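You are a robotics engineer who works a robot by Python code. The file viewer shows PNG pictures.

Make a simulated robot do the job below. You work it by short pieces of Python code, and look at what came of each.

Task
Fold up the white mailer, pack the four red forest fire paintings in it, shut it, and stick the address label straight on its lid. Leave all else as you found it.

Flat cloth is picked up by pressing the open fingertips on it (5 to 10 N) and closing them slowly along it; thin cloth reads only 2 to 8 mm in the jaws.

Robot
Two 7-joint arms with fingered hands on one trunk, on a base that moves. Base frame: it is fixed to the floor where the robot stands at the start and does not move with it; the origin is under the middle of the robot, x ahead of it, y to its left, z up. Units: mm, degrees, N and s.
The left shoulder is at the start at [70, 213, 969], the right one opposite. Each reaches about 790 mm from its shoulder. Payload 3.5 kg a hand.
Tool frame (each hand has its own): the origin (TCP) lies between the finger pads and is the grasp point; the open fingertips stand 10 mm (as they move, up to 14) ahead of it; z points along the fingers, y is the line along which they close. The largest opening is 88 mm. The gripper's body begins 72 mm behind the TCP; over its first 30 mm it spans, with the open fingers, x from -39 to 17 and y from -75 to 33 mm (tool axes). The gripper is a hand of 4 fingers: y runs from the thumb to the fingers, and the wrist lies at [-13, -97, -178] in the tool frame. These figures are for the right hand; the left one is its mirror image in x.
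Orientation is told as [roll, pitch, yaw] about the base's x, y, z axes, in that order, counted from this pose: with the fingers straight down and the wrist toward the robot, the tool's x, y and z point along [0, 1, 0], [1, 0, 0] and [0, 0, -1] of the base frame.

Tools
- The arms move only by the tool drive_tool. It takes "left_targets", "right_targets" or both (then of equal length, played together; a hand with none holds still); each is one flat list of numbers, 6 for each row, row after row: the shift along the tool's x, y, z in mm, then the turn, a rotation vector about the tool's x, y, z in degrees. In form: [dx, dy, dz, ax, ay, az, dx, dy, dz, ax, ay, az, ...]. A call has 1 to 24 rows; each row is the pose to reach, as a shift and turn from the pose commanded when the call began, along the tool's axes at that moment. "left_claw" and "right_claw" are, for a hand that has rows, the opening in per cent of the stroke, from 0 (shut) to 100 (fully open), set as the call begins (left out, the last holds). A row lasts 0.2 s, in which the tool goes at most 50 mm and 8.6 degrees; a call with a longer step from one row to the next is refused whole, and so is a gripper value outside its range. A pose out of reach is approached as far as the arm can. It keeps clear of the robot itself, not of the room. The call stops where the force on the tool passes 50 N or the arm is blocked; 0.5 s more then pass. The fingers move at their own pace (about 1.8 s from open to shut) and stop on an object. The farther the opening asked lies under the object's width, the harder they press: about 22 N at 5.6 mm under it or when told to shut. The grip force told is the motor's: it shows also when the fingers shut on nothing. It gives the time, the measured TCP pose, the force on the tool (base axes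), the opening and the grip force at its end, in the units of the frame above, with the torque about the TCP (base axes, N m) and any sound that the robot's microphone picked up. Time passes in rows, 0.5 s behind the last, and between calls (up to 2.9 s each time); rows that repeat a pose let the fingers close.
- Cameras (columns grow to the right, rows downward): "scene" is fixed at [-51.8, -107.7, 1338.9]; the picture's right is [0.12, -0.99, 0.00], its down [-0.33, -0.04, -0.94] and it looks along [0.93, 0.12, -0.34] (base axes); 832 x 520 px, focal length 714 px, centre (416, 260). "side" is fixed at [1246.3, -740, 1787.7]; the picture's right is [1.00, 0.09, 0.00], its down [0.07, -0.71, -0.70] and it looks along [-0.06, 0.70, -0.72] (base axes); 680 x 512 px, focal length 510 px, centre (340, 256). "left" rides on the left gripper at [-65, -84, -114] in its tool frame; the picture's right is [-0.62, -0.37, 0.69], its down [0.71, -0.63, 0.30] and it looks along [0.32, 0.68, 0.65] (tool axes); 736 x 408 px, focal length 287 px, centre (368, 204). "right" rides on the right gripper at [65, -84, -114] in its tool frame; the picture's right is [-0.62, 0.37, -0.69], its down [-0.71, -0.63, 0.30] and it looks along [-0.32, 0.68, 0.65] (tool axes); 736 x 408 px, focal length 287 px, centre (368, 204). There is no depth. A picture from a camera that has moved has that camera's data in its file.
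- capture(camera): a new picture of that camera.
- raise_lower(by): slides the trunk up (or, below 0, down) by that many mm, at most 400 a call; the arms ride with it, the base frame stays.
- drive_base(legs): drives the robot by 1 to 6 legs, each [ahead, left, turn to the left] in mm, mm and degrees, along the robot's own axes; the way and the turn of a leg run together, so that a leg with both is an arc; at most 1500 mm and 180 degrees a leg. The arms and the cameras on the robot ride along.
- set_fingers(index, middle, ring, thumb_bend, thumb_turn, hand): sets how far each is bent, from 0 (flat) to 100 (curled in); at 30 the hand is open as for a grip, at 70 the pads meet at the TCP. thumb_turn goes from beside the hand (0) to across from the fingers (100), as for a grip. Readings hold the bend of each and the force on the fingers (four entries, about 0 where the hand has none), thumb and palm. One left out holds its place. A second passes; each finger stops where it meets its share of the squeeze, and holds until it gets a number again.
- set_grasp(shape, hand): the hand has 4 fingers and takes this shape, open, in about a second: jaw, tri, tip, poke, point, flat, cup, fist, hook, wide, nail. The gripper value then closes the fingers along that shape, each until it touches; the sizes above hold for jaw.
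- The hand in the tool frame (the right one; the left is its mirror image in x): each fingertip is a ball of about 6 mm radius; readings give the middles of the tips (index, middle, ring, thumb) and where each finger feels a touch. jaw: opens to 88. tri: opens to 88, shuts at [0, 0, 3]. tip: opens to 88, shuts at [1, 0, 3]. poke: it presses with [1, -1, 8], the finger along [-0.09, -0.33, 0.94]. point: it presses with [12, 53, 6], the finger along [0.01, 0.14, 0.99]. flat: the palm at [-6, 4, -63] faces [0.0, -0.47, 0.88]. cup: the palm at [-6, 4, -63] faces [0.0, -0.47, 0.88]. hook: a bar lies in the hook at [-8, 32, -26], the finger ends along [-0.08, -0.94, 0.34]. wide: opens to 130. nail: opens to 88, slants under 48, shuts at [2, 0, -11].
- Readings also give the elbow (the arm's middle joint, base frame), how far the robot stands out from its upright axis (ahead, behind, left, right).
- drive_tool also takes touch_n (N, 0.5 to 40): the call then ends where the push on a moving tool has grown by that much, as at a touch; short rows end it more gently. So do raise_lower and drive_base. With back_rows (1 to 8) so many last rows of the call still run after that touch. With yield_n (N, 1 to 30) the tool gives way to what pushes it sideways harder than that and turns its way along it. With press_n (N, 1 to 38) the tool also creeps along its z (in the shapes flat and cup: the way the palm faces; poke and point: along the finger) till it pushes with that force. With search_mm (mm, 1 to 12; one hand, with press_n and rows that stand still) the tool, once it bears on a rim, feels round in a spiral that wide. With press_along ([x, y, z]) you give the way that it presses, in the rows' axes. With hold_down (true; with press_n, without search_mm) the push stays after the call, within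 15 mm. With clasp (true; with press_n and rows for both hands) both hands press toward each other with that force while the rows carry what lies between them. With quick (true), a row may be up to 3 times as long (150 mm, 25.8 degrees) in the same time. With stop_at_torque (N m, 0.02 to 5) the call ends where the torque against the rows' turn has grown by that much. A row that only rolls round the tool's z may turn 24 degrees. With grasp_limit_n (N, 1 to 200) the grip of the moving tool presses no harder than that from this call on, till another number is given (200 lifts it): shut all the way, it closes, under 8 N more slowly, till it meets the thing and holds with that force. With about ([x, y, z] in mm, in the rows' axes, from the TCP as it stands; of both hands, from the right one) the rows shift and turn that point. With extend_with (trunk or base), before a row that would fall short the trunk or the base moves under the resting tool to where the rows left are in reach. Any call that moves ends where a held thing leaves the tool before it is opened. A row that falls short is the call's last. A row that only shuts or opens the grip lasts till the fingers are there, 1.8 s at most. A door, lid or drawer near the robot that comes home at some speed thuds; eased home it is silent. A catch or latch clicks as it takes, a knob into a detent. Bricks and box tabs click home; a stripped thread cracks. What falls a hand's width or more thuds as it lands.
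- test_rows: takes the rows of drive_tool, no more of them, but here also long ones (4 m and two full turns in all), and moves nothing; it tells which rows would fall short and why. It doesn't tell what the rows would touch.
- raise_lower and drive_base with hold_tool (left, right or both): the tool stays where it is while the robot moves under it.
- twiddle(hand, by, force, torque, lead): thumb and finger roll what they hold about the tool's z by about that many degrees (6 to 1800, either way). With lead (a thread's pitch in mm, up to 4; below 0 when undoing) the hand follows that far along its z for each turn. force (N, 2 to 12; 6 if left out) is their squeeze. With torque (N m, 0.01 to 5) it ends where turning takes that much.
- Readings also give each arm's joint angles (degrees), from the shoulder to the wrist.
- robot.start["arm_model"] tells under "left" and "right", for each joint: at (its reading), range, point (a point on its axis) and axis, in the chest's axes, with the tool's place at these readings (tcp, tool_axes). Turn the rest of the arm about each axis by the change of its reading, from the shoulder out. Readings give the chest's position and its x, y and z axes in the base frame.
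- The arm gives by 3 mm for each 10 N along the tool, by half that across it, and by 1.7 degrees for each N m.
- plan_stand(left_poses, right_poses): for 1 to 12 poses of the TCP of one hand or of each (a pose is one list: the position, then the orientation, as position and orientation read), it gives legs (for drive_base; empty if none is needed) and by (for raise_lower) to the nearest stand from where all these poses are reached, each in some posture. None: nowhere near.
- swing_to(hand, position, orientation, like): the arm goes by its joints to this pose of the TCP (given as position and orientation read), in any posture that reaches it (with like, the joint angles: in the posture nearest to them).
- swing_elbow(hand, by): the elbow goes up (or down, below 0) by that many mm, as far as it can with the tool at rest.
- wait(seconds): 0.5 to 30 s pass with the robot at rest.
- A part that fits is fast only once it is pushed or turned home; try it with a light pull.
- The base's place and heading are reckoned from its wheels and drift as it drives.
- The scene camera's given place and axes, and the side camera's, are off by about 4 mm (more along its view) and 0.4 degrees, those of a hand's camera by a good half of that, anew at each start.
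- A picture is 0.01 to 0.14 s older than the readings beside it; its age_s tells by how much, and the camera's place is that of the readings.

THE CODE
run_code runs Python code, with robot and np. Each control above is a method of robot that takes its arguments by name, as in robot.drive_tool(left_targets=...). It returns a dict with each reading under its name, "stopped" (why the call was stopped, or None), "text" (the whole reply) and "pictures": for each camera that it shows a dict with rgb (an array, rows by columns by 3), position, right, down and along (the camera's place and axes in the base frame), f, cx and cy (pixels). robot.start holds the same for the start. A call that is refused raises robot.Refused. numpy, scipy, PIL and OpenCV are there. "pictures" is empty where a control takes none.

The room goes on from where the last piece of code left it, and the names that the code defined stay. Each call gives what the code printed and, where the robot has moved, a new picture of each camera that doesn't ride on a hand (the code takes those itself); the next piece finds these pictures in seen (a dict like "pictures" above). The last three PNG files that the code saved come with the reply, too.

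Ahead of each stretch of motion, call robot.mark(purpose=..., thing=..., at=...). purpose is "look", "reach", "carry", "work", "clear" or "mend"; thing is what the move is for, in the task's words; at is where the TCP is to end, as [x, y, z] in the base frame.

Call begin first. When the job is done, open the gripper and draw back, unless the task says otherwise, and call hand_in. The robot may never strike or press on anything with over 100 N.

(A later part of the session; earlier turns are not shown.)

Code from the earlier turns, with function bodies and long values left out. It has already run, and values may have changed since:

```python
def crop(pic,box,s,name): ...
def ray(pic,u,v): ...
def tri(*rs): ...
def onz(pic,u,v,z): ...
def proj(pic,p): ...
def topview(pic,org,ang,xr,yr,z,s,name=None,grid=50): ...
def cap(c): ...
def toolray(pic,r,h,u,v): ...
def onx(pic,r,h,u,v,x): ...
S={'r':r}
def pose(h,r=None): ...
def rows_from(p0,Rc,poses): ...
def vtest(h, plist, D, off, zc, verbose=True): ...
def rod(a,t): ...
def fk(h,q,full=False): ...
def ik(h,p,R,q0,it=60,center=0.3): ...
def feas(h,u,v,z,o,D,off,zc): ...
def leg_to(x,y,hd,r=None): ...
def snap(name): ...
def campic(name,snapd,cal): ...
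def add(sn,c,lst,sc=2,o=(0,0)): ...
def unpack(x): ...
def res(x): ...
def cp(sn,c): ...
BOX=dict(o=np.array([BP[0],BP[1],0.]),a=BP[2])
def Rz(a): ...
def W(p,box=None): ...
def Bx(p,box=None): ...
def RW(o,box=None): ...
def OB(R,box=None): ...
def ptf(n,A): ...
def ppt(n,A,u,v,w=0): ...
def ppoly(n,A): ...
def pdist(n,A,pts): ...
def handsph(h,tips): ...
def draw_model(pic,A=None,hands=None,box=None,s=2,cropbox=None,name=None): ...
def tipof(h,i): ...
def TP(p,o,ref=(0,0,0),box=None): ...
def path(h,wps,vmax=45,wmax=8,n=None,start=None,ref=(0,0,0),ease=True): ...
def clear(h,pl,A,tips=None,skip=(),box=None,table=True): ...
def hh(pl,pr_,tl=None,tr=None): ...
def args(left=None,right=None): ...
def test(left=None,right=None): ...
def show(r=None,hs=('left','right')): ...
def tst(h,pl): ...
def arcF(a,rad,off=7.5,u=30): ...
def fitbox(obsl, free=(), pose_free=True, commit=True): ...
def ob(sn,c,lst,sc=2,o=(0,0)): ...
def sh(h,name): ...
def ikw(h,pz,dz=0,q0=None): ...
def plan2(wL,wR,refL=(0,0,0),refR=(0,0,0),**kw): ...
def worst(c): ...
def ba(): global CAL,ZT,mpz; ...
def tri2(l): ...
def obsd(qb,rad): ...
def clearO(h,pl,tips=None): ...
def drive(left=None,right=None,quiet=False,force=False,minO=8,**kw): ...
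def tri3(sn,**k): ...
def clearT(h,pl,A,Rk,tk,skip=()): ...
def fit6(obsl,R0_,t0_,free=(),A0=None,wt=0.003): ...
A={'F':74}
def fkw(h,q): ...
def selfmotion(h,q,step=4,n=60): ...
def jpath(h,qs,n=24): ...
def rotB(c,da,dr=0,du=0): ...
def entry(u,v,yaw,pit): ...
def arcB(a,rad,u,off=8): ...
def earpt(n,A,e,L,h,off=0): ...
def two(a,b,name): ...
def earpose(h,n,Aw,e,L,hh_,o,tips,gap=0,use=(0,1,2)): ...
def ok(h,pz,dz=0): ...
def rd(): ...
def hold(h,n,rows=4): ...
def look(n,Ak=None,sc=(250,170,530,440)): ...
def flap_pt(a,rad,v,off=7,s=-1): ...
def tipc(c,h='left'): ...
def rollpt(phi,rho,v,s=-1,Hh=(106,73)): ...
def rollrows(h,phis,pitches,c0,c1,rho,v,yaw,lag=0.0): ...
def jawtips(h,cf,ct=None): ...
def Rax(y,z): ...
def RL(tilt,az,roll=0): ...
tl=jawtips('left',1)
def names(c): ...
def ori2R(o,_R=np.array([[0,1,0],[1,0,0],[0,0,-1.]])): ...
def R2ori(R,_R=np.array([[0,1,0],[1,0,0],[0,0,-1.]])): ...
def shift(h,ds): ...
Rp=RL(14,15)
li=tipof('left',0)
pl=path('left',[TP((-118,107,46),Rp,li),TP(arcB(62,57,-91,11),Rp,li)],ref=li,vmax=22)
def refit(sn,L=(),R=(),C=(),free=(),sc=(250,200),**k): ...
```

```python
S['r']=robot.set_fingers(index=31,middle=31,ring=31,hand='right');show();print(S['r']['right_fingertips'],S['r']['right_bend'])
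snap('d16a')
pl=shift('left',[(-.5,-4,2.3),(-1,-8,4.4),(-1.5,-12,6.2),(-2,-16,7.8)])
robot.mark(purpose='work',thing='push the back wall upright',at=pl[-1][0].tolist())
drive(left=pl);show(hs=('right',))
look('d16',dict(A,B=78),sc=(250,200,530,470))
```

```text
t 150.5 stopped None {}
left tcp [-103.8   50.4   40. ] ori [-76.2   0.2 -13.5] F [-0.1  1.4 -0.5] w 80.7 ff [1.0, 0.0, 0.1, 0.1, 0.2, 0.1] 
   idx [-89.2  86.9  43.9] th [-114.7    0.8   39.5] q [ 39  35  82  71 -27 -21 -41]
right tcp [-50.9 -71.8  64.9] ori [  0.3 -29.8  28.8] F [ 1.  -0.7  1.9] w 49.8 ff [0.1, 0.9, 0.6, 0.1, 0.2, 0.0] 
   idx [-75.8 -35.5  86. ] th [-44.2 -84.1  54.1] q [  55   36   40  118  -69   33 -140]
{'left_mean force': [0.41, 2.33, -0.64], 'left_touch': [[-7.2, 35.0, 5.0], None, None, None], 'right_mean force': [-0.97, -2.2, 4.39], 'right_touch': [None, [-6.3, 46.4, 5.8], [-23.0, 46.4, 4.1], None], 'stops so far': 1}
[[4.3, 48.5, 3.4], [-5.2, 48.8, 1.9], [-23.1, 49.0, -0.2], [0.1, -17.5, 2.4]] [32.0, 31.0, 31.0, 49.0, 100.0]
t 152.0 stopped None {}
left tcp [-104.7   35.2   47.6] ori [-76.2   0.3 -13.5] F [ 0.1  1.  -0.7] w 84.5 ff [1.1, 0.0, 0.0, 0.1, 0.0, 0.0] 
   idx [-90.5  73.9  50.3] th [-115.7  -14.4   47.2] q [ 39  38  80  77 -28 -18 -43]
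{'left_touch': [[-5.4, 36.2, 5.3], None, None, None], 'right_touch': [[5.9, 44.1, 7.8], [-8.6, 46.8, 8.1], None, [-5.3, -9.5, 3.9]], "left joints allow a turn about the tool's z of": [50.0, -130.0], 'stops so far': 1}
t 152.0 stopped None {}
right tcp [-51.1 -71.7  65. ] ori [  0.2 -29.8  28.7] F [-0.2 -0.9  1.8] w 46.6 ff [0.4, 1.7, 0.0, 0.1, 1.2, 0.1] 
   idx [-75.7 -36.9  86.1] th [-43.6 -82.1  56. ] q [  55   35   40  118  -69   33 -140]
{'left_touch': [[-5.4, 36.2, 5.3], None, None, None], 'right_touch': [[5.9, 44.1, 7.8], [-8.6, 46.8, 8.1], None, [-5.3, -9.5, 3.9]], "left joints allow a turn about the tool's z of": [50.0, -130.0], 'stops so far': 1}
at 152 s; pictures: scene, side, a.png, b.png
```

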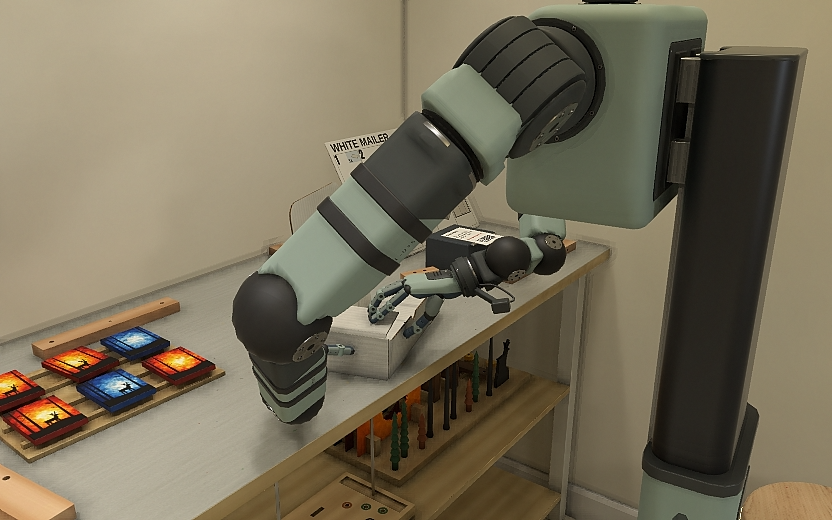

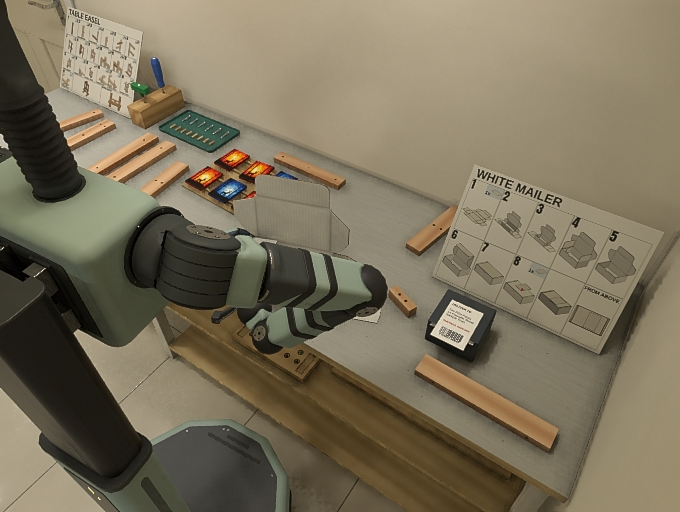

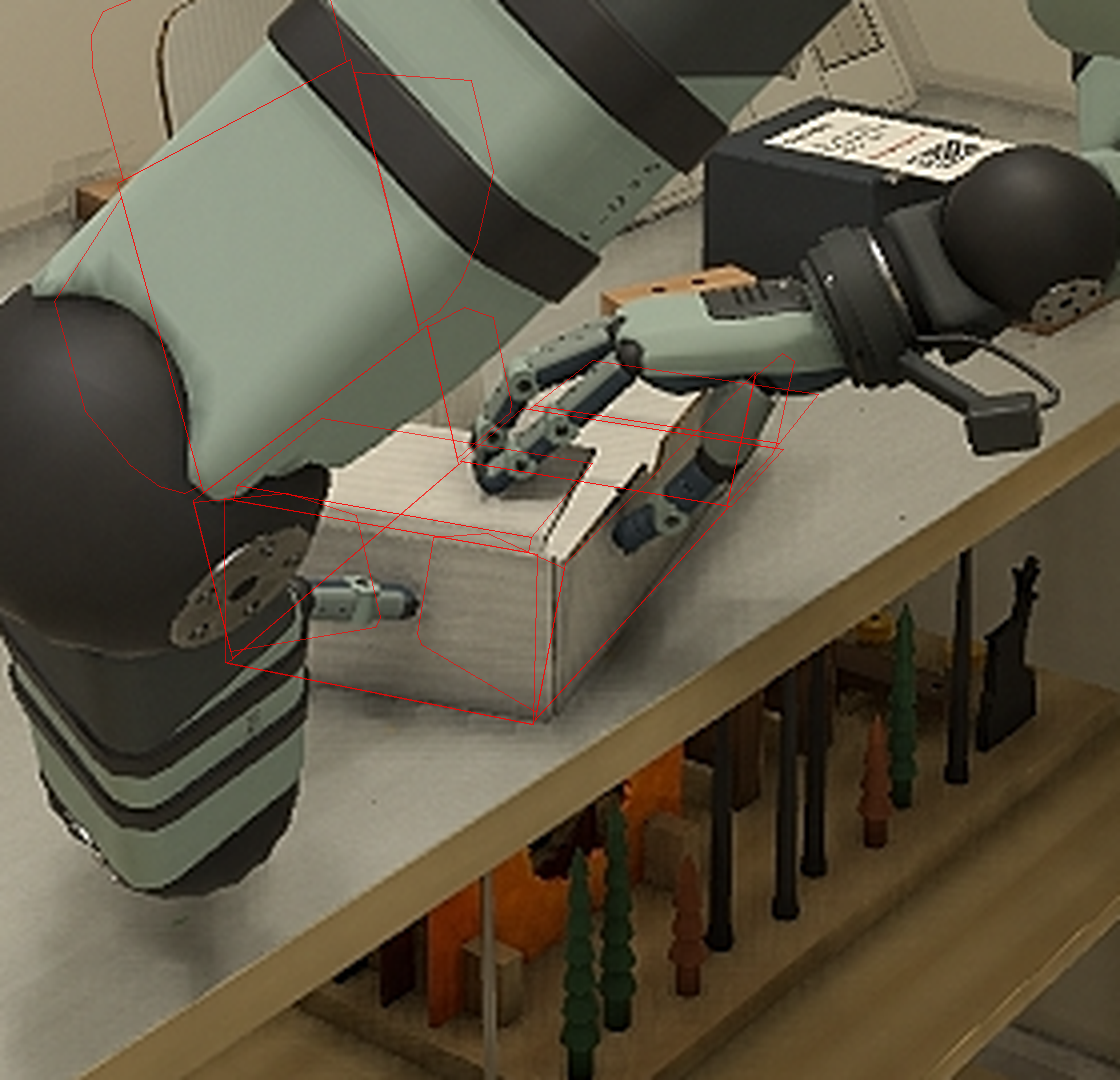

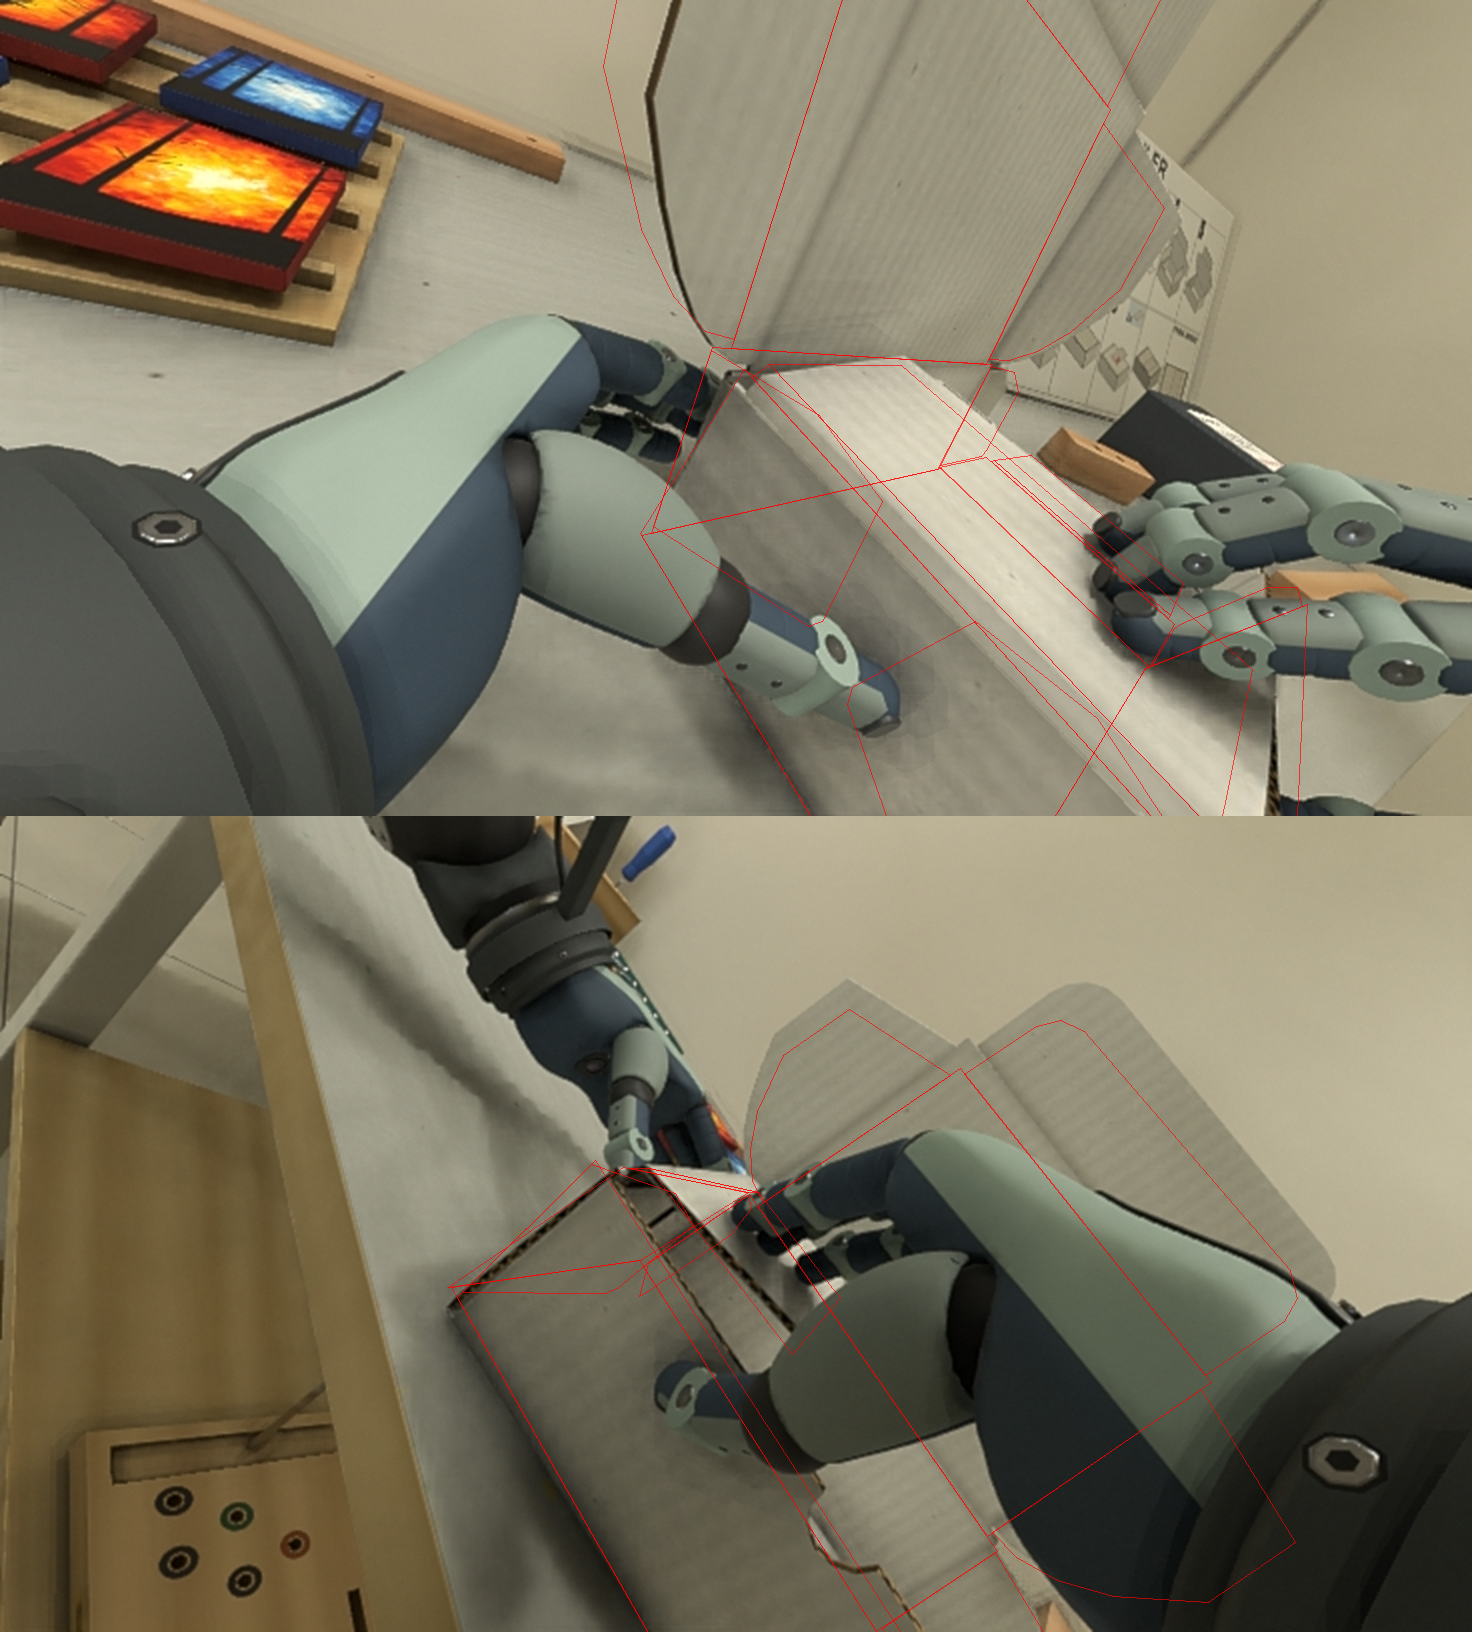

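```python
A.update(F=87,B=86,eFl=90,eBl=90,ol=91,tl=36,il=38,lid=0)
refit('d16',L=[('ol',-179,68,737,386),('il',-250.5,61,905,357),('B',-105,136,727,375),('lid',97,136,992,362),('wl',-158,194,648,97),('lid',97,266,1147,108)],
 R=[('F',-105,-137,618,1178),('ol',-109,-68,450,1307),('wl',-158,238,848,981),('lid',-97,266,968,1039),('lid',97,136,992,1528)],
 C=[('ol',-179,-68,553,556),('il',-250.5,-61,597,450),('F',-105,-137,563,563),('ol',-109,-68,553,714)],free=('ol','il','F','B','lid'))
print(ppoly('il',A).round(1).tolist());show();print(S['r']['left_fingertips'],S['r']['right_fingertips'])
for h_ in('left','right'):
    p_,R_=pose(h_);print([Bx(p_+R_@np.array(t)).round(1).tolist() for t in S['r'][h_+'_fingertips']])
```

```text
box in BOX0 [-48.8   5.8   0. ] 14.34 {'ol': np.float64(89.6), 'il': np.float64(45.3), 'F': np.float64(86.6), 'B': np.float64(83.0), 'lid': np.float64(0.2)} res [ 0.5 -1.4 -1.  -0.8  1.9 -1.3 -2.8  0.7  0.8 -2.3 -0.2  1.4 -0.2 -0.7 -3.4  0.8 -1.3 -0.9 -0.3  1.4 -3.7  0.5  0.2 -0.  -0.4  0.4 -0.1 -2.5  0.8
  1.4]
[[-106.0, -64.0, 75.9], [-41.4, -61.0, 86.3], [-41.4, 61.0, 86.3], [-106.0, 64.0, 75.9]]
t 152.0 stopped None {}
left tcp [-103.6   41.6   47.6] ori [-76.2   0.3 -17.1] F [ 0.2  1.  -0.7] w 84.5 ff [1.1, 0.0, 0.0, 0.1, 0.0, 0.0] 
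   idx [-86.9  79.3  50.3] th [-117.7   -7.2   47.2] q [ 39  38  80  77 -28 -18 -43]
right tcp [-56.9 -68.5  65. ] ori [  0.2 -29.8  25.1] F [-0.3 -0.9  1.8] w 46.6 ff [0.4, 1.7, 0.0, 0.1, 1.2, 0.1] 
   idx [-79.2 -32.1  86.1] th [-50.  -79.4  56. ] q [  55   35   40  118  -69   33 -140]
{'left_touch': [[-5.4, 36.2, 5.3], None, None, None], 'right_touch': [[5.9, 44.1, 7.8], [-8.6, 46.8, 8.1], None, [-5.3, -9.5, 3.9]], "left joints allow a turn about the tool's z of": [50.0, -130.0], 'stops so far': 1}
[[-4.0, 40.9, 4.0], [8.7, 49.2, 2.1], [23.7, 49.5, -0.6], [0.4, -50.8, 1.0]] [[4.8, 47.3, 2.8], [-7.1, 47.9, 3.5], [-23.7, 49.2, 0.5], [-1.6, -15.5, 1.5]]
[[-86.9, 79.3, 50.3], [-89.1, 88.6, 38.4], [-95.0, 90.6, 24.4], [-117.7, -7.2, 47.2]]
[[-79.2, -32.1, 86.1], [-68.8, -26.3, 85.7], [-53.6, -19.6, 88.9], [-50.0, -79.4, 56.0]]
at 152 s; pictures: a.png, b.png
```

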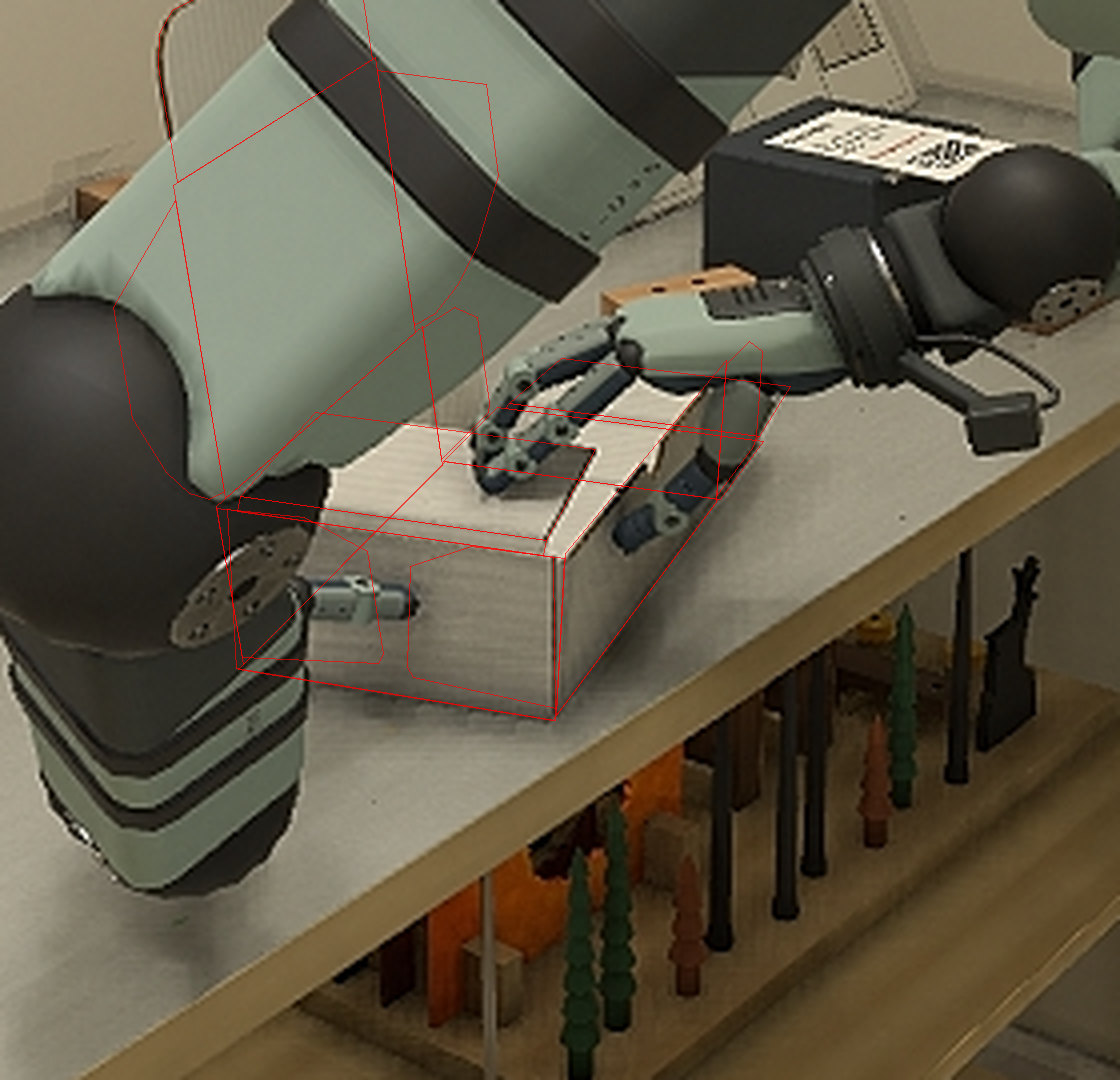

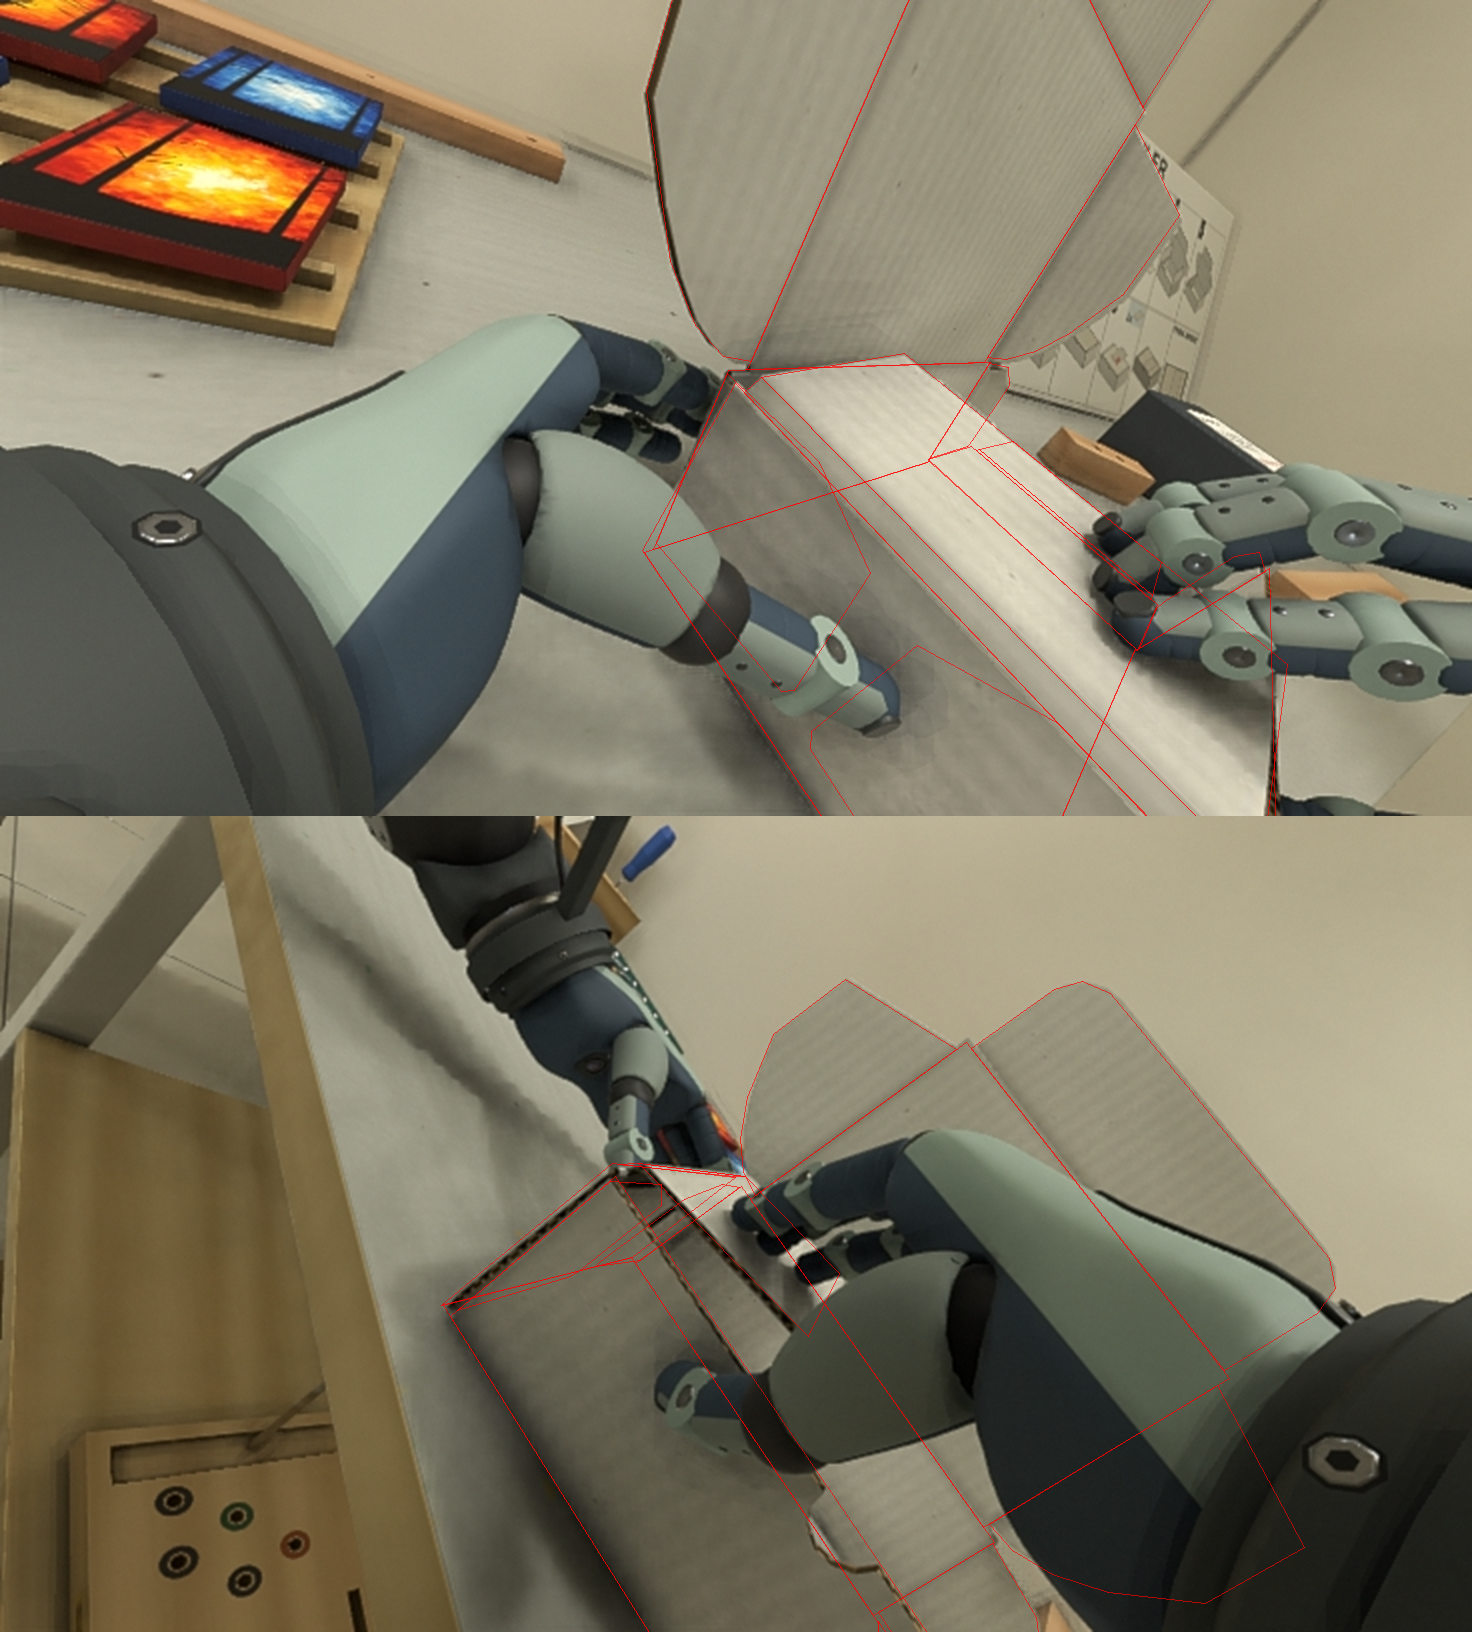

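```python
ri=tipof('right',0);rt=tipof('right',3)
def rollpose(phi,rho,vi,vt,pitch,roll,Hh=(105,73)):
    q=rollpt(phi,rho,vi,-1,Hh)
    f=lambda y:(Rz(BOX['a']).T@RW((roll,pitch,y))@(rt-ri))[1]-(vt-vi)
    from scipy.optimize import brentq
    y=brentq(f,0,70);return TP(q,(roll,pitch,y),ri),y
st=[(90,27,-29,1),(102,28,-28,2),(114,29,-26,3),(126,30,-24,4),(138,31,-22,5)]
pr=[]
for f_,rh,pt_,ro in st:
    pz,y=rollpose(f_,rh,-32,-79,pt_,ro);pr.append(pz)
    print(f_,round(y),[Bx(pz[0]+pz[1]@np.array(t)).round().tolist() for t in S['r']['right_fingertips']],clear('right',[pz],dict(A,tl=f_/2,il=f_/2),skip=('idxT','midT','thT')))
pr=path('right',pr,ref=ri,n=8)
plL=shift('left',[(0,-4*min(1,k/3),0) for k in range(1,9)])
print(tst('right',pr),min(hh(plL,pr)))
robot.mark(purpose='work',thing='roll the left side wall over',at=pr[-1][0].tolist())
drive(left=plL,right=pr);print(S['r']['left_fingertips'],S['r']['right_fingertips'])
look('d17',dict(A,tl=68,il=68,B=86),sc=(250,200,530,470))
```

```text
90 26 [[-78.0, -32.0, 80.0], [-68.0, -26.0, 79.0], [-53.0, -19.0, 82.0], [-48.0, -79.0, 51.0]] [(0, 'ringT', 'il')]
102 27 [[-76.0, -32.0, 74.0], [-66.0, -26.0, 73.0], [-51.0, -18.0, 76.0], [-45.0, -79.0, 45.0]] [(5, 'idx', 'il')]
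114 28 [[-76.0, -32.0, 68.0], [-66.0, -25.0, 67.0], [-51.0, -17.0, 69.0], [-43.0, -79.0, 41.0]] [(6, 'idx', 'il')]
126 30 [[-77.0, -32.0, 61.0], [-67.0, -25.0, 60.0], [-53.0, -16.0, 62.0], [-42.0, -79.0, 36.0]] [(7, 'idx', 'il')]
138 31 [[-79.0, -32.0, 55.0], [-70.0, -25.0, 53.0], [-55.0, -16.0, 55.0], [-44.0, -79.0, 32.0]] [(7, 'idx', 'il')]
every row is in reach (32, 'thT', 'idxT')
t 153.5 stopped stopped in row 6 (right hand): the held thing left the tool; the commanded pose is now the measured one {}
left tcp [-104.2   37.    48. ] ori [-76.2   0.3 -17.1] F [0.4 1.4 0.3] w 85.6 ff [1.2, 0.0, 0.0, 0.1, 0.1, 0.0] 
   idx [-86.7  73.9  51.4] th [-118.3  -11.8   47.6] q [ 39  38  80  78 -29 -18 -44]
right tcp [-51.5 -67.4  54.4] ori [  2.9 -27.3  27.6] F [-0.6 -0.4  2.2] w 49.4 ff [0.5, 2.5, 0.1, 0.0, 1.5, 0.0] 
   idx [-76.4 -29.8  75.7] th [-45.9 -76.8  46.3] q [  60   37   37  116  -59   30 -129]
{'left_touch': [[-4.4, 36.3, 5.1], None, None, None], 'right_touch': [[5.7, 48.9, 6.1], [-4.0, 50.6, 8.1], None, [-3.9, -9.4, 3.9]], "left joints allow a turn about the tool's z of": [50.0, -130.0], "right joints allow a turn about the tool's z of": [90.0, -150.0], 'stops so far': 1, 'stopped in row 6 (right hand)': 'the held thing left the tool; the commanded pose is now the measured one'}
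[[-4.9, 40.4, 4.8], [8.7, 49.2, 2.1], [23.7, 49.5, -0.6], [0.4, -50.8, 1.0]] [[4.6, 49.7, 1.9], [-7.8, 48.7, 3.2], [-23.7, 49.2, 0.5], [-0.7, -13.4, 2.1]]
at 154 s; pictures: scene, side, a.png, b.png
```

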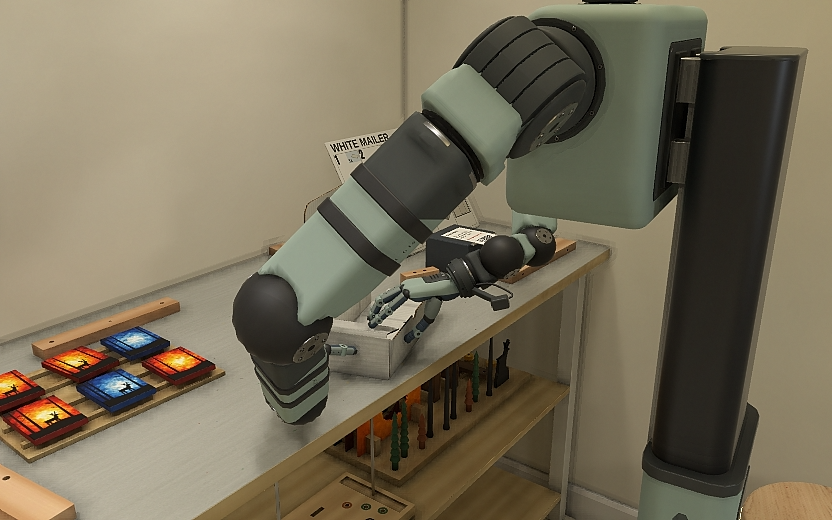

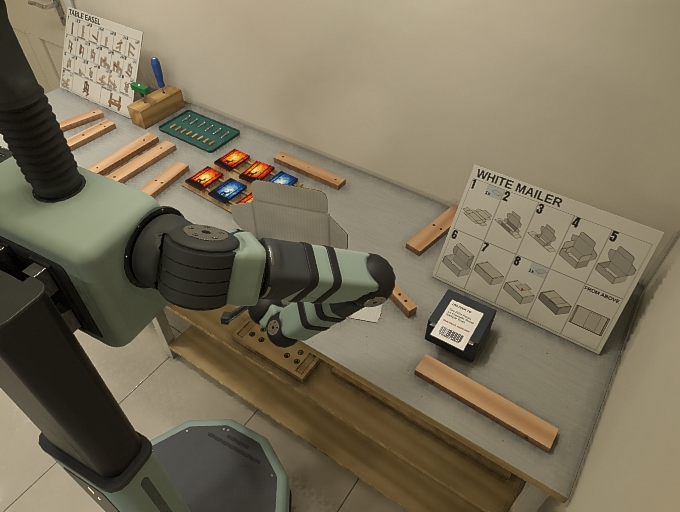

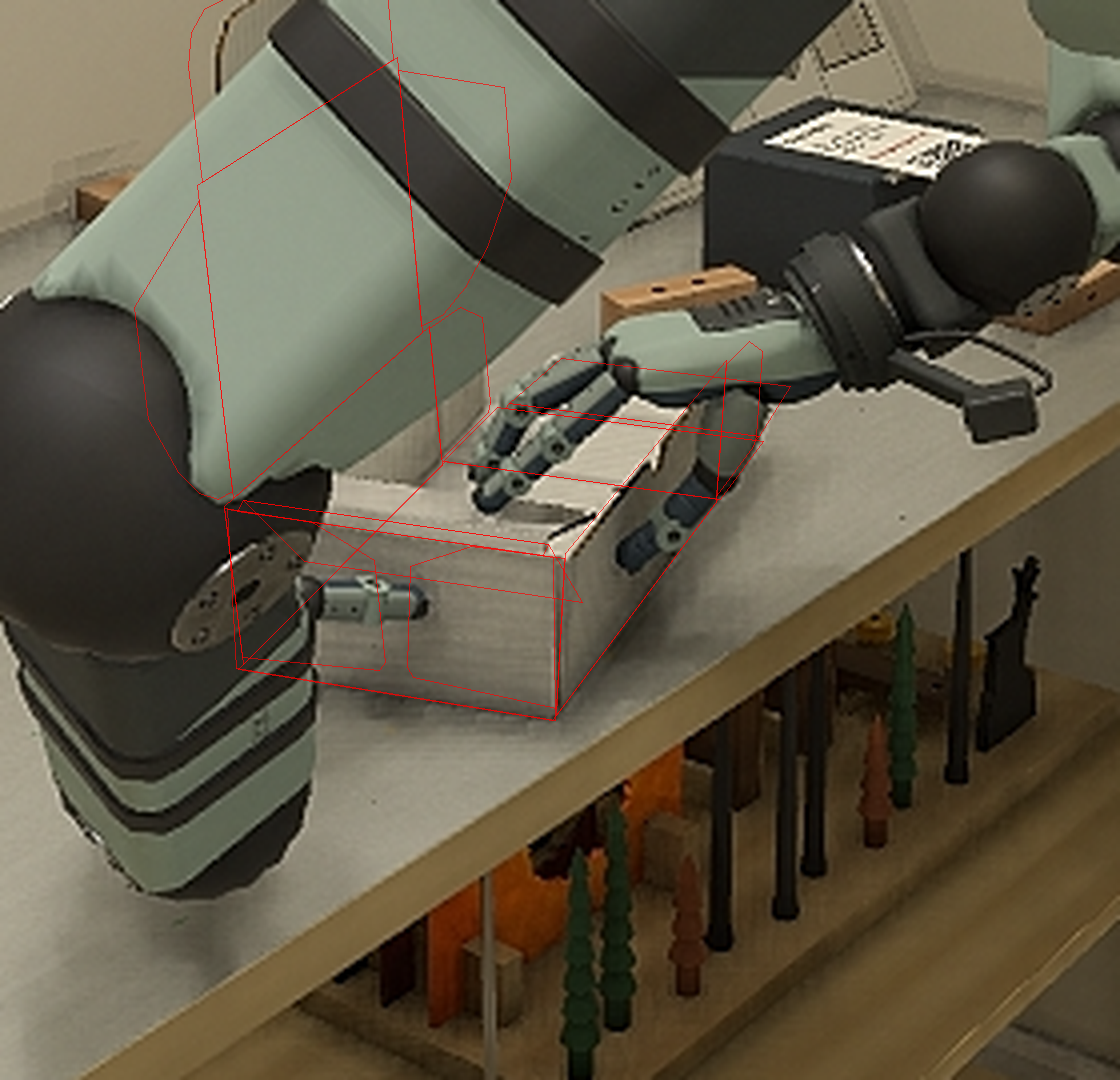

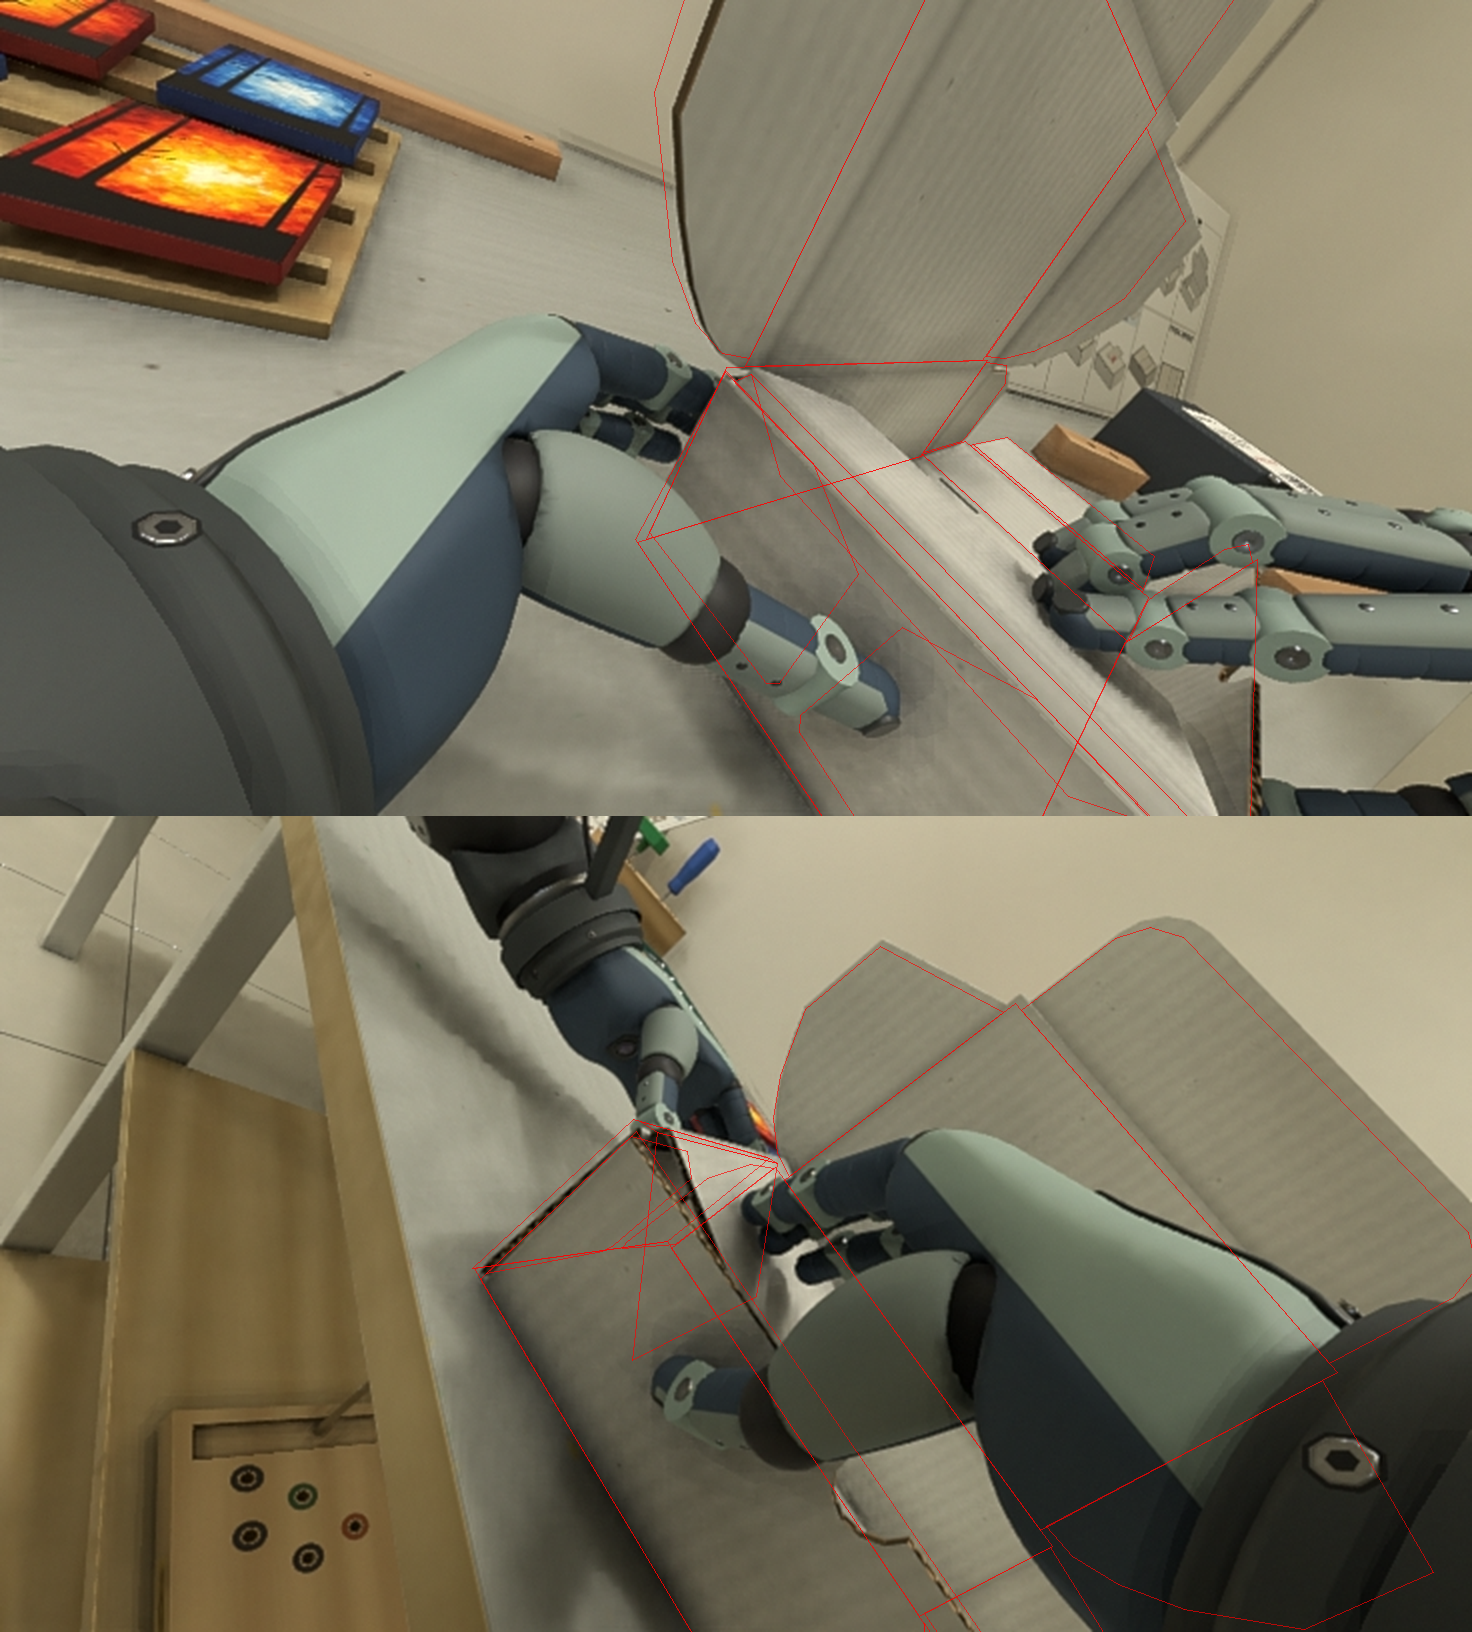

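```python
ri=tipof('right',0);rt=tipof('right',3)
pr=[]
for f_,rh,pt_,ro in [(112,29,-26,3),(124,30,-24,4),(136,31,-22,5),(146,32,-20,6)]:
    pz,y=rollpose(f_,rh,-30,-76.5,pt_,ro);pr.append(pz)
    print(f_,round(y),[Bx(pz[0]+pz[1]@np.array(t)).round().tolist() for t in S['r']['right_fingertips']],clear('right',[pz],dict(A,tl=f_/2,il=f_/2),skip=('idxT','midT','thT')))
pr=path('right',pr,ref=ri,n=6)
drive(right=pr);show(hs=('left',));print(S['r']['left_fingertips'],S['r']['right_fingertips'])
look('d18',dict(A,tl=72,il=72,B=88),sc=(250,200,530,470))
```

```text
112 30 [[-75.0, -30.0, 69.0], [-65.0, -24.0, 66.0], [-51.0, -16.0, 68.0], [-43.0, -76.0, 41.0]] [(6, 'idx', 'il')]
124 31 [[-76.0, -30.0, 62.0], [-66.0, -24.0, 60.0], [-52.0, -16.0, 61.0], [-42.0, -76.0, 36.0]] [(7, 'idx', 'il')]
136 32 [[-78.0, -30.0, 56.0], [-68.0, -24.0, 53.0], [-54.0, -15.0, 54.0], [-43.0, -77.0, 31.0]] [(7, 'idx', 'il')]
146 33 [[-81.0, -30.0, 50.0], [-71.0, -23.0, 48.0], [-58.0, -14.0, 49.0], [-45.0, -76.0, 28.0]] [(6, 'idx', 'il')]
t 156.6 stopped stopped in row 6 (right hand): the held thing left the tool; the commanded pose is now the measured one {}
right tcp [-50.9 -67.6  34.7] ori [  6.  -20.2  32.9] F [ 0.9 -1.   2. ] w 48.7 ff [2.5, 0.0, 0.1, 0.1, 1.0, 0.0] 
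   idx [-79.7 -29.7  52.4] th [-45.  -77.2  29.4] q [  69   37   34  113  -42   27 -113]
{'left_touch': [[-5.0, 37.4, 4.8], None, None, None], 'right_touch': [[5.8, 56.0, 5.2], None, None, [-2.1, -8.4, 2.7]], "right joints allow a turn about the tool's z of": [60.0, -150.0], 'stops so far': 1, 'stopped in row 6 (right hand)': 'the held thing left the tool; the commanded pose is now the measured one'}
t 156.6 stopped stopped in row 6 (right hand): the held thing left the tool; the commanded pose is now the measured one {}
left tcp [-103.8   37.4   47.7] ori [-76.2   0.3 -17.2] F [-1.1  1.   1. ] w 79.3 ff [1.0, 0.0, 0.1, 0.0, 0.3, 0.0] 
   idx [-86.8  75.8  50. ] th [-117.5  -10.7   47.8] q [ 39  38  80  78 -29 -18 -44]
{'left_touch': [[-5.0, 37.4, 4.8], None, None, None], 'right_touch': [[5.8, 56.0, 5.2], None, None, [-2.1, -8.4, 2.7]], "right joints allow a turn about the tool's z of": [60.0, -150.0], 'stops so far': 1, 'stopped in row 6 (right hand)': 'the held thing left the tool; the commanded pose is now the measured one'}
[[-3.6, 41.6, 4.1], [8.7, 49.2, 2.1], [23.7, 49.5, -0.6], [-0.1, -50.0, 1.1]] [[3.6, 50.7, 0.1], [-6.6, 48.7, 3.5], [-23.7, 49.2, 0.5], [0.1, -12.4, 1.1]]
at 157 s; pictures: scene, side, a.png, b.png
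```

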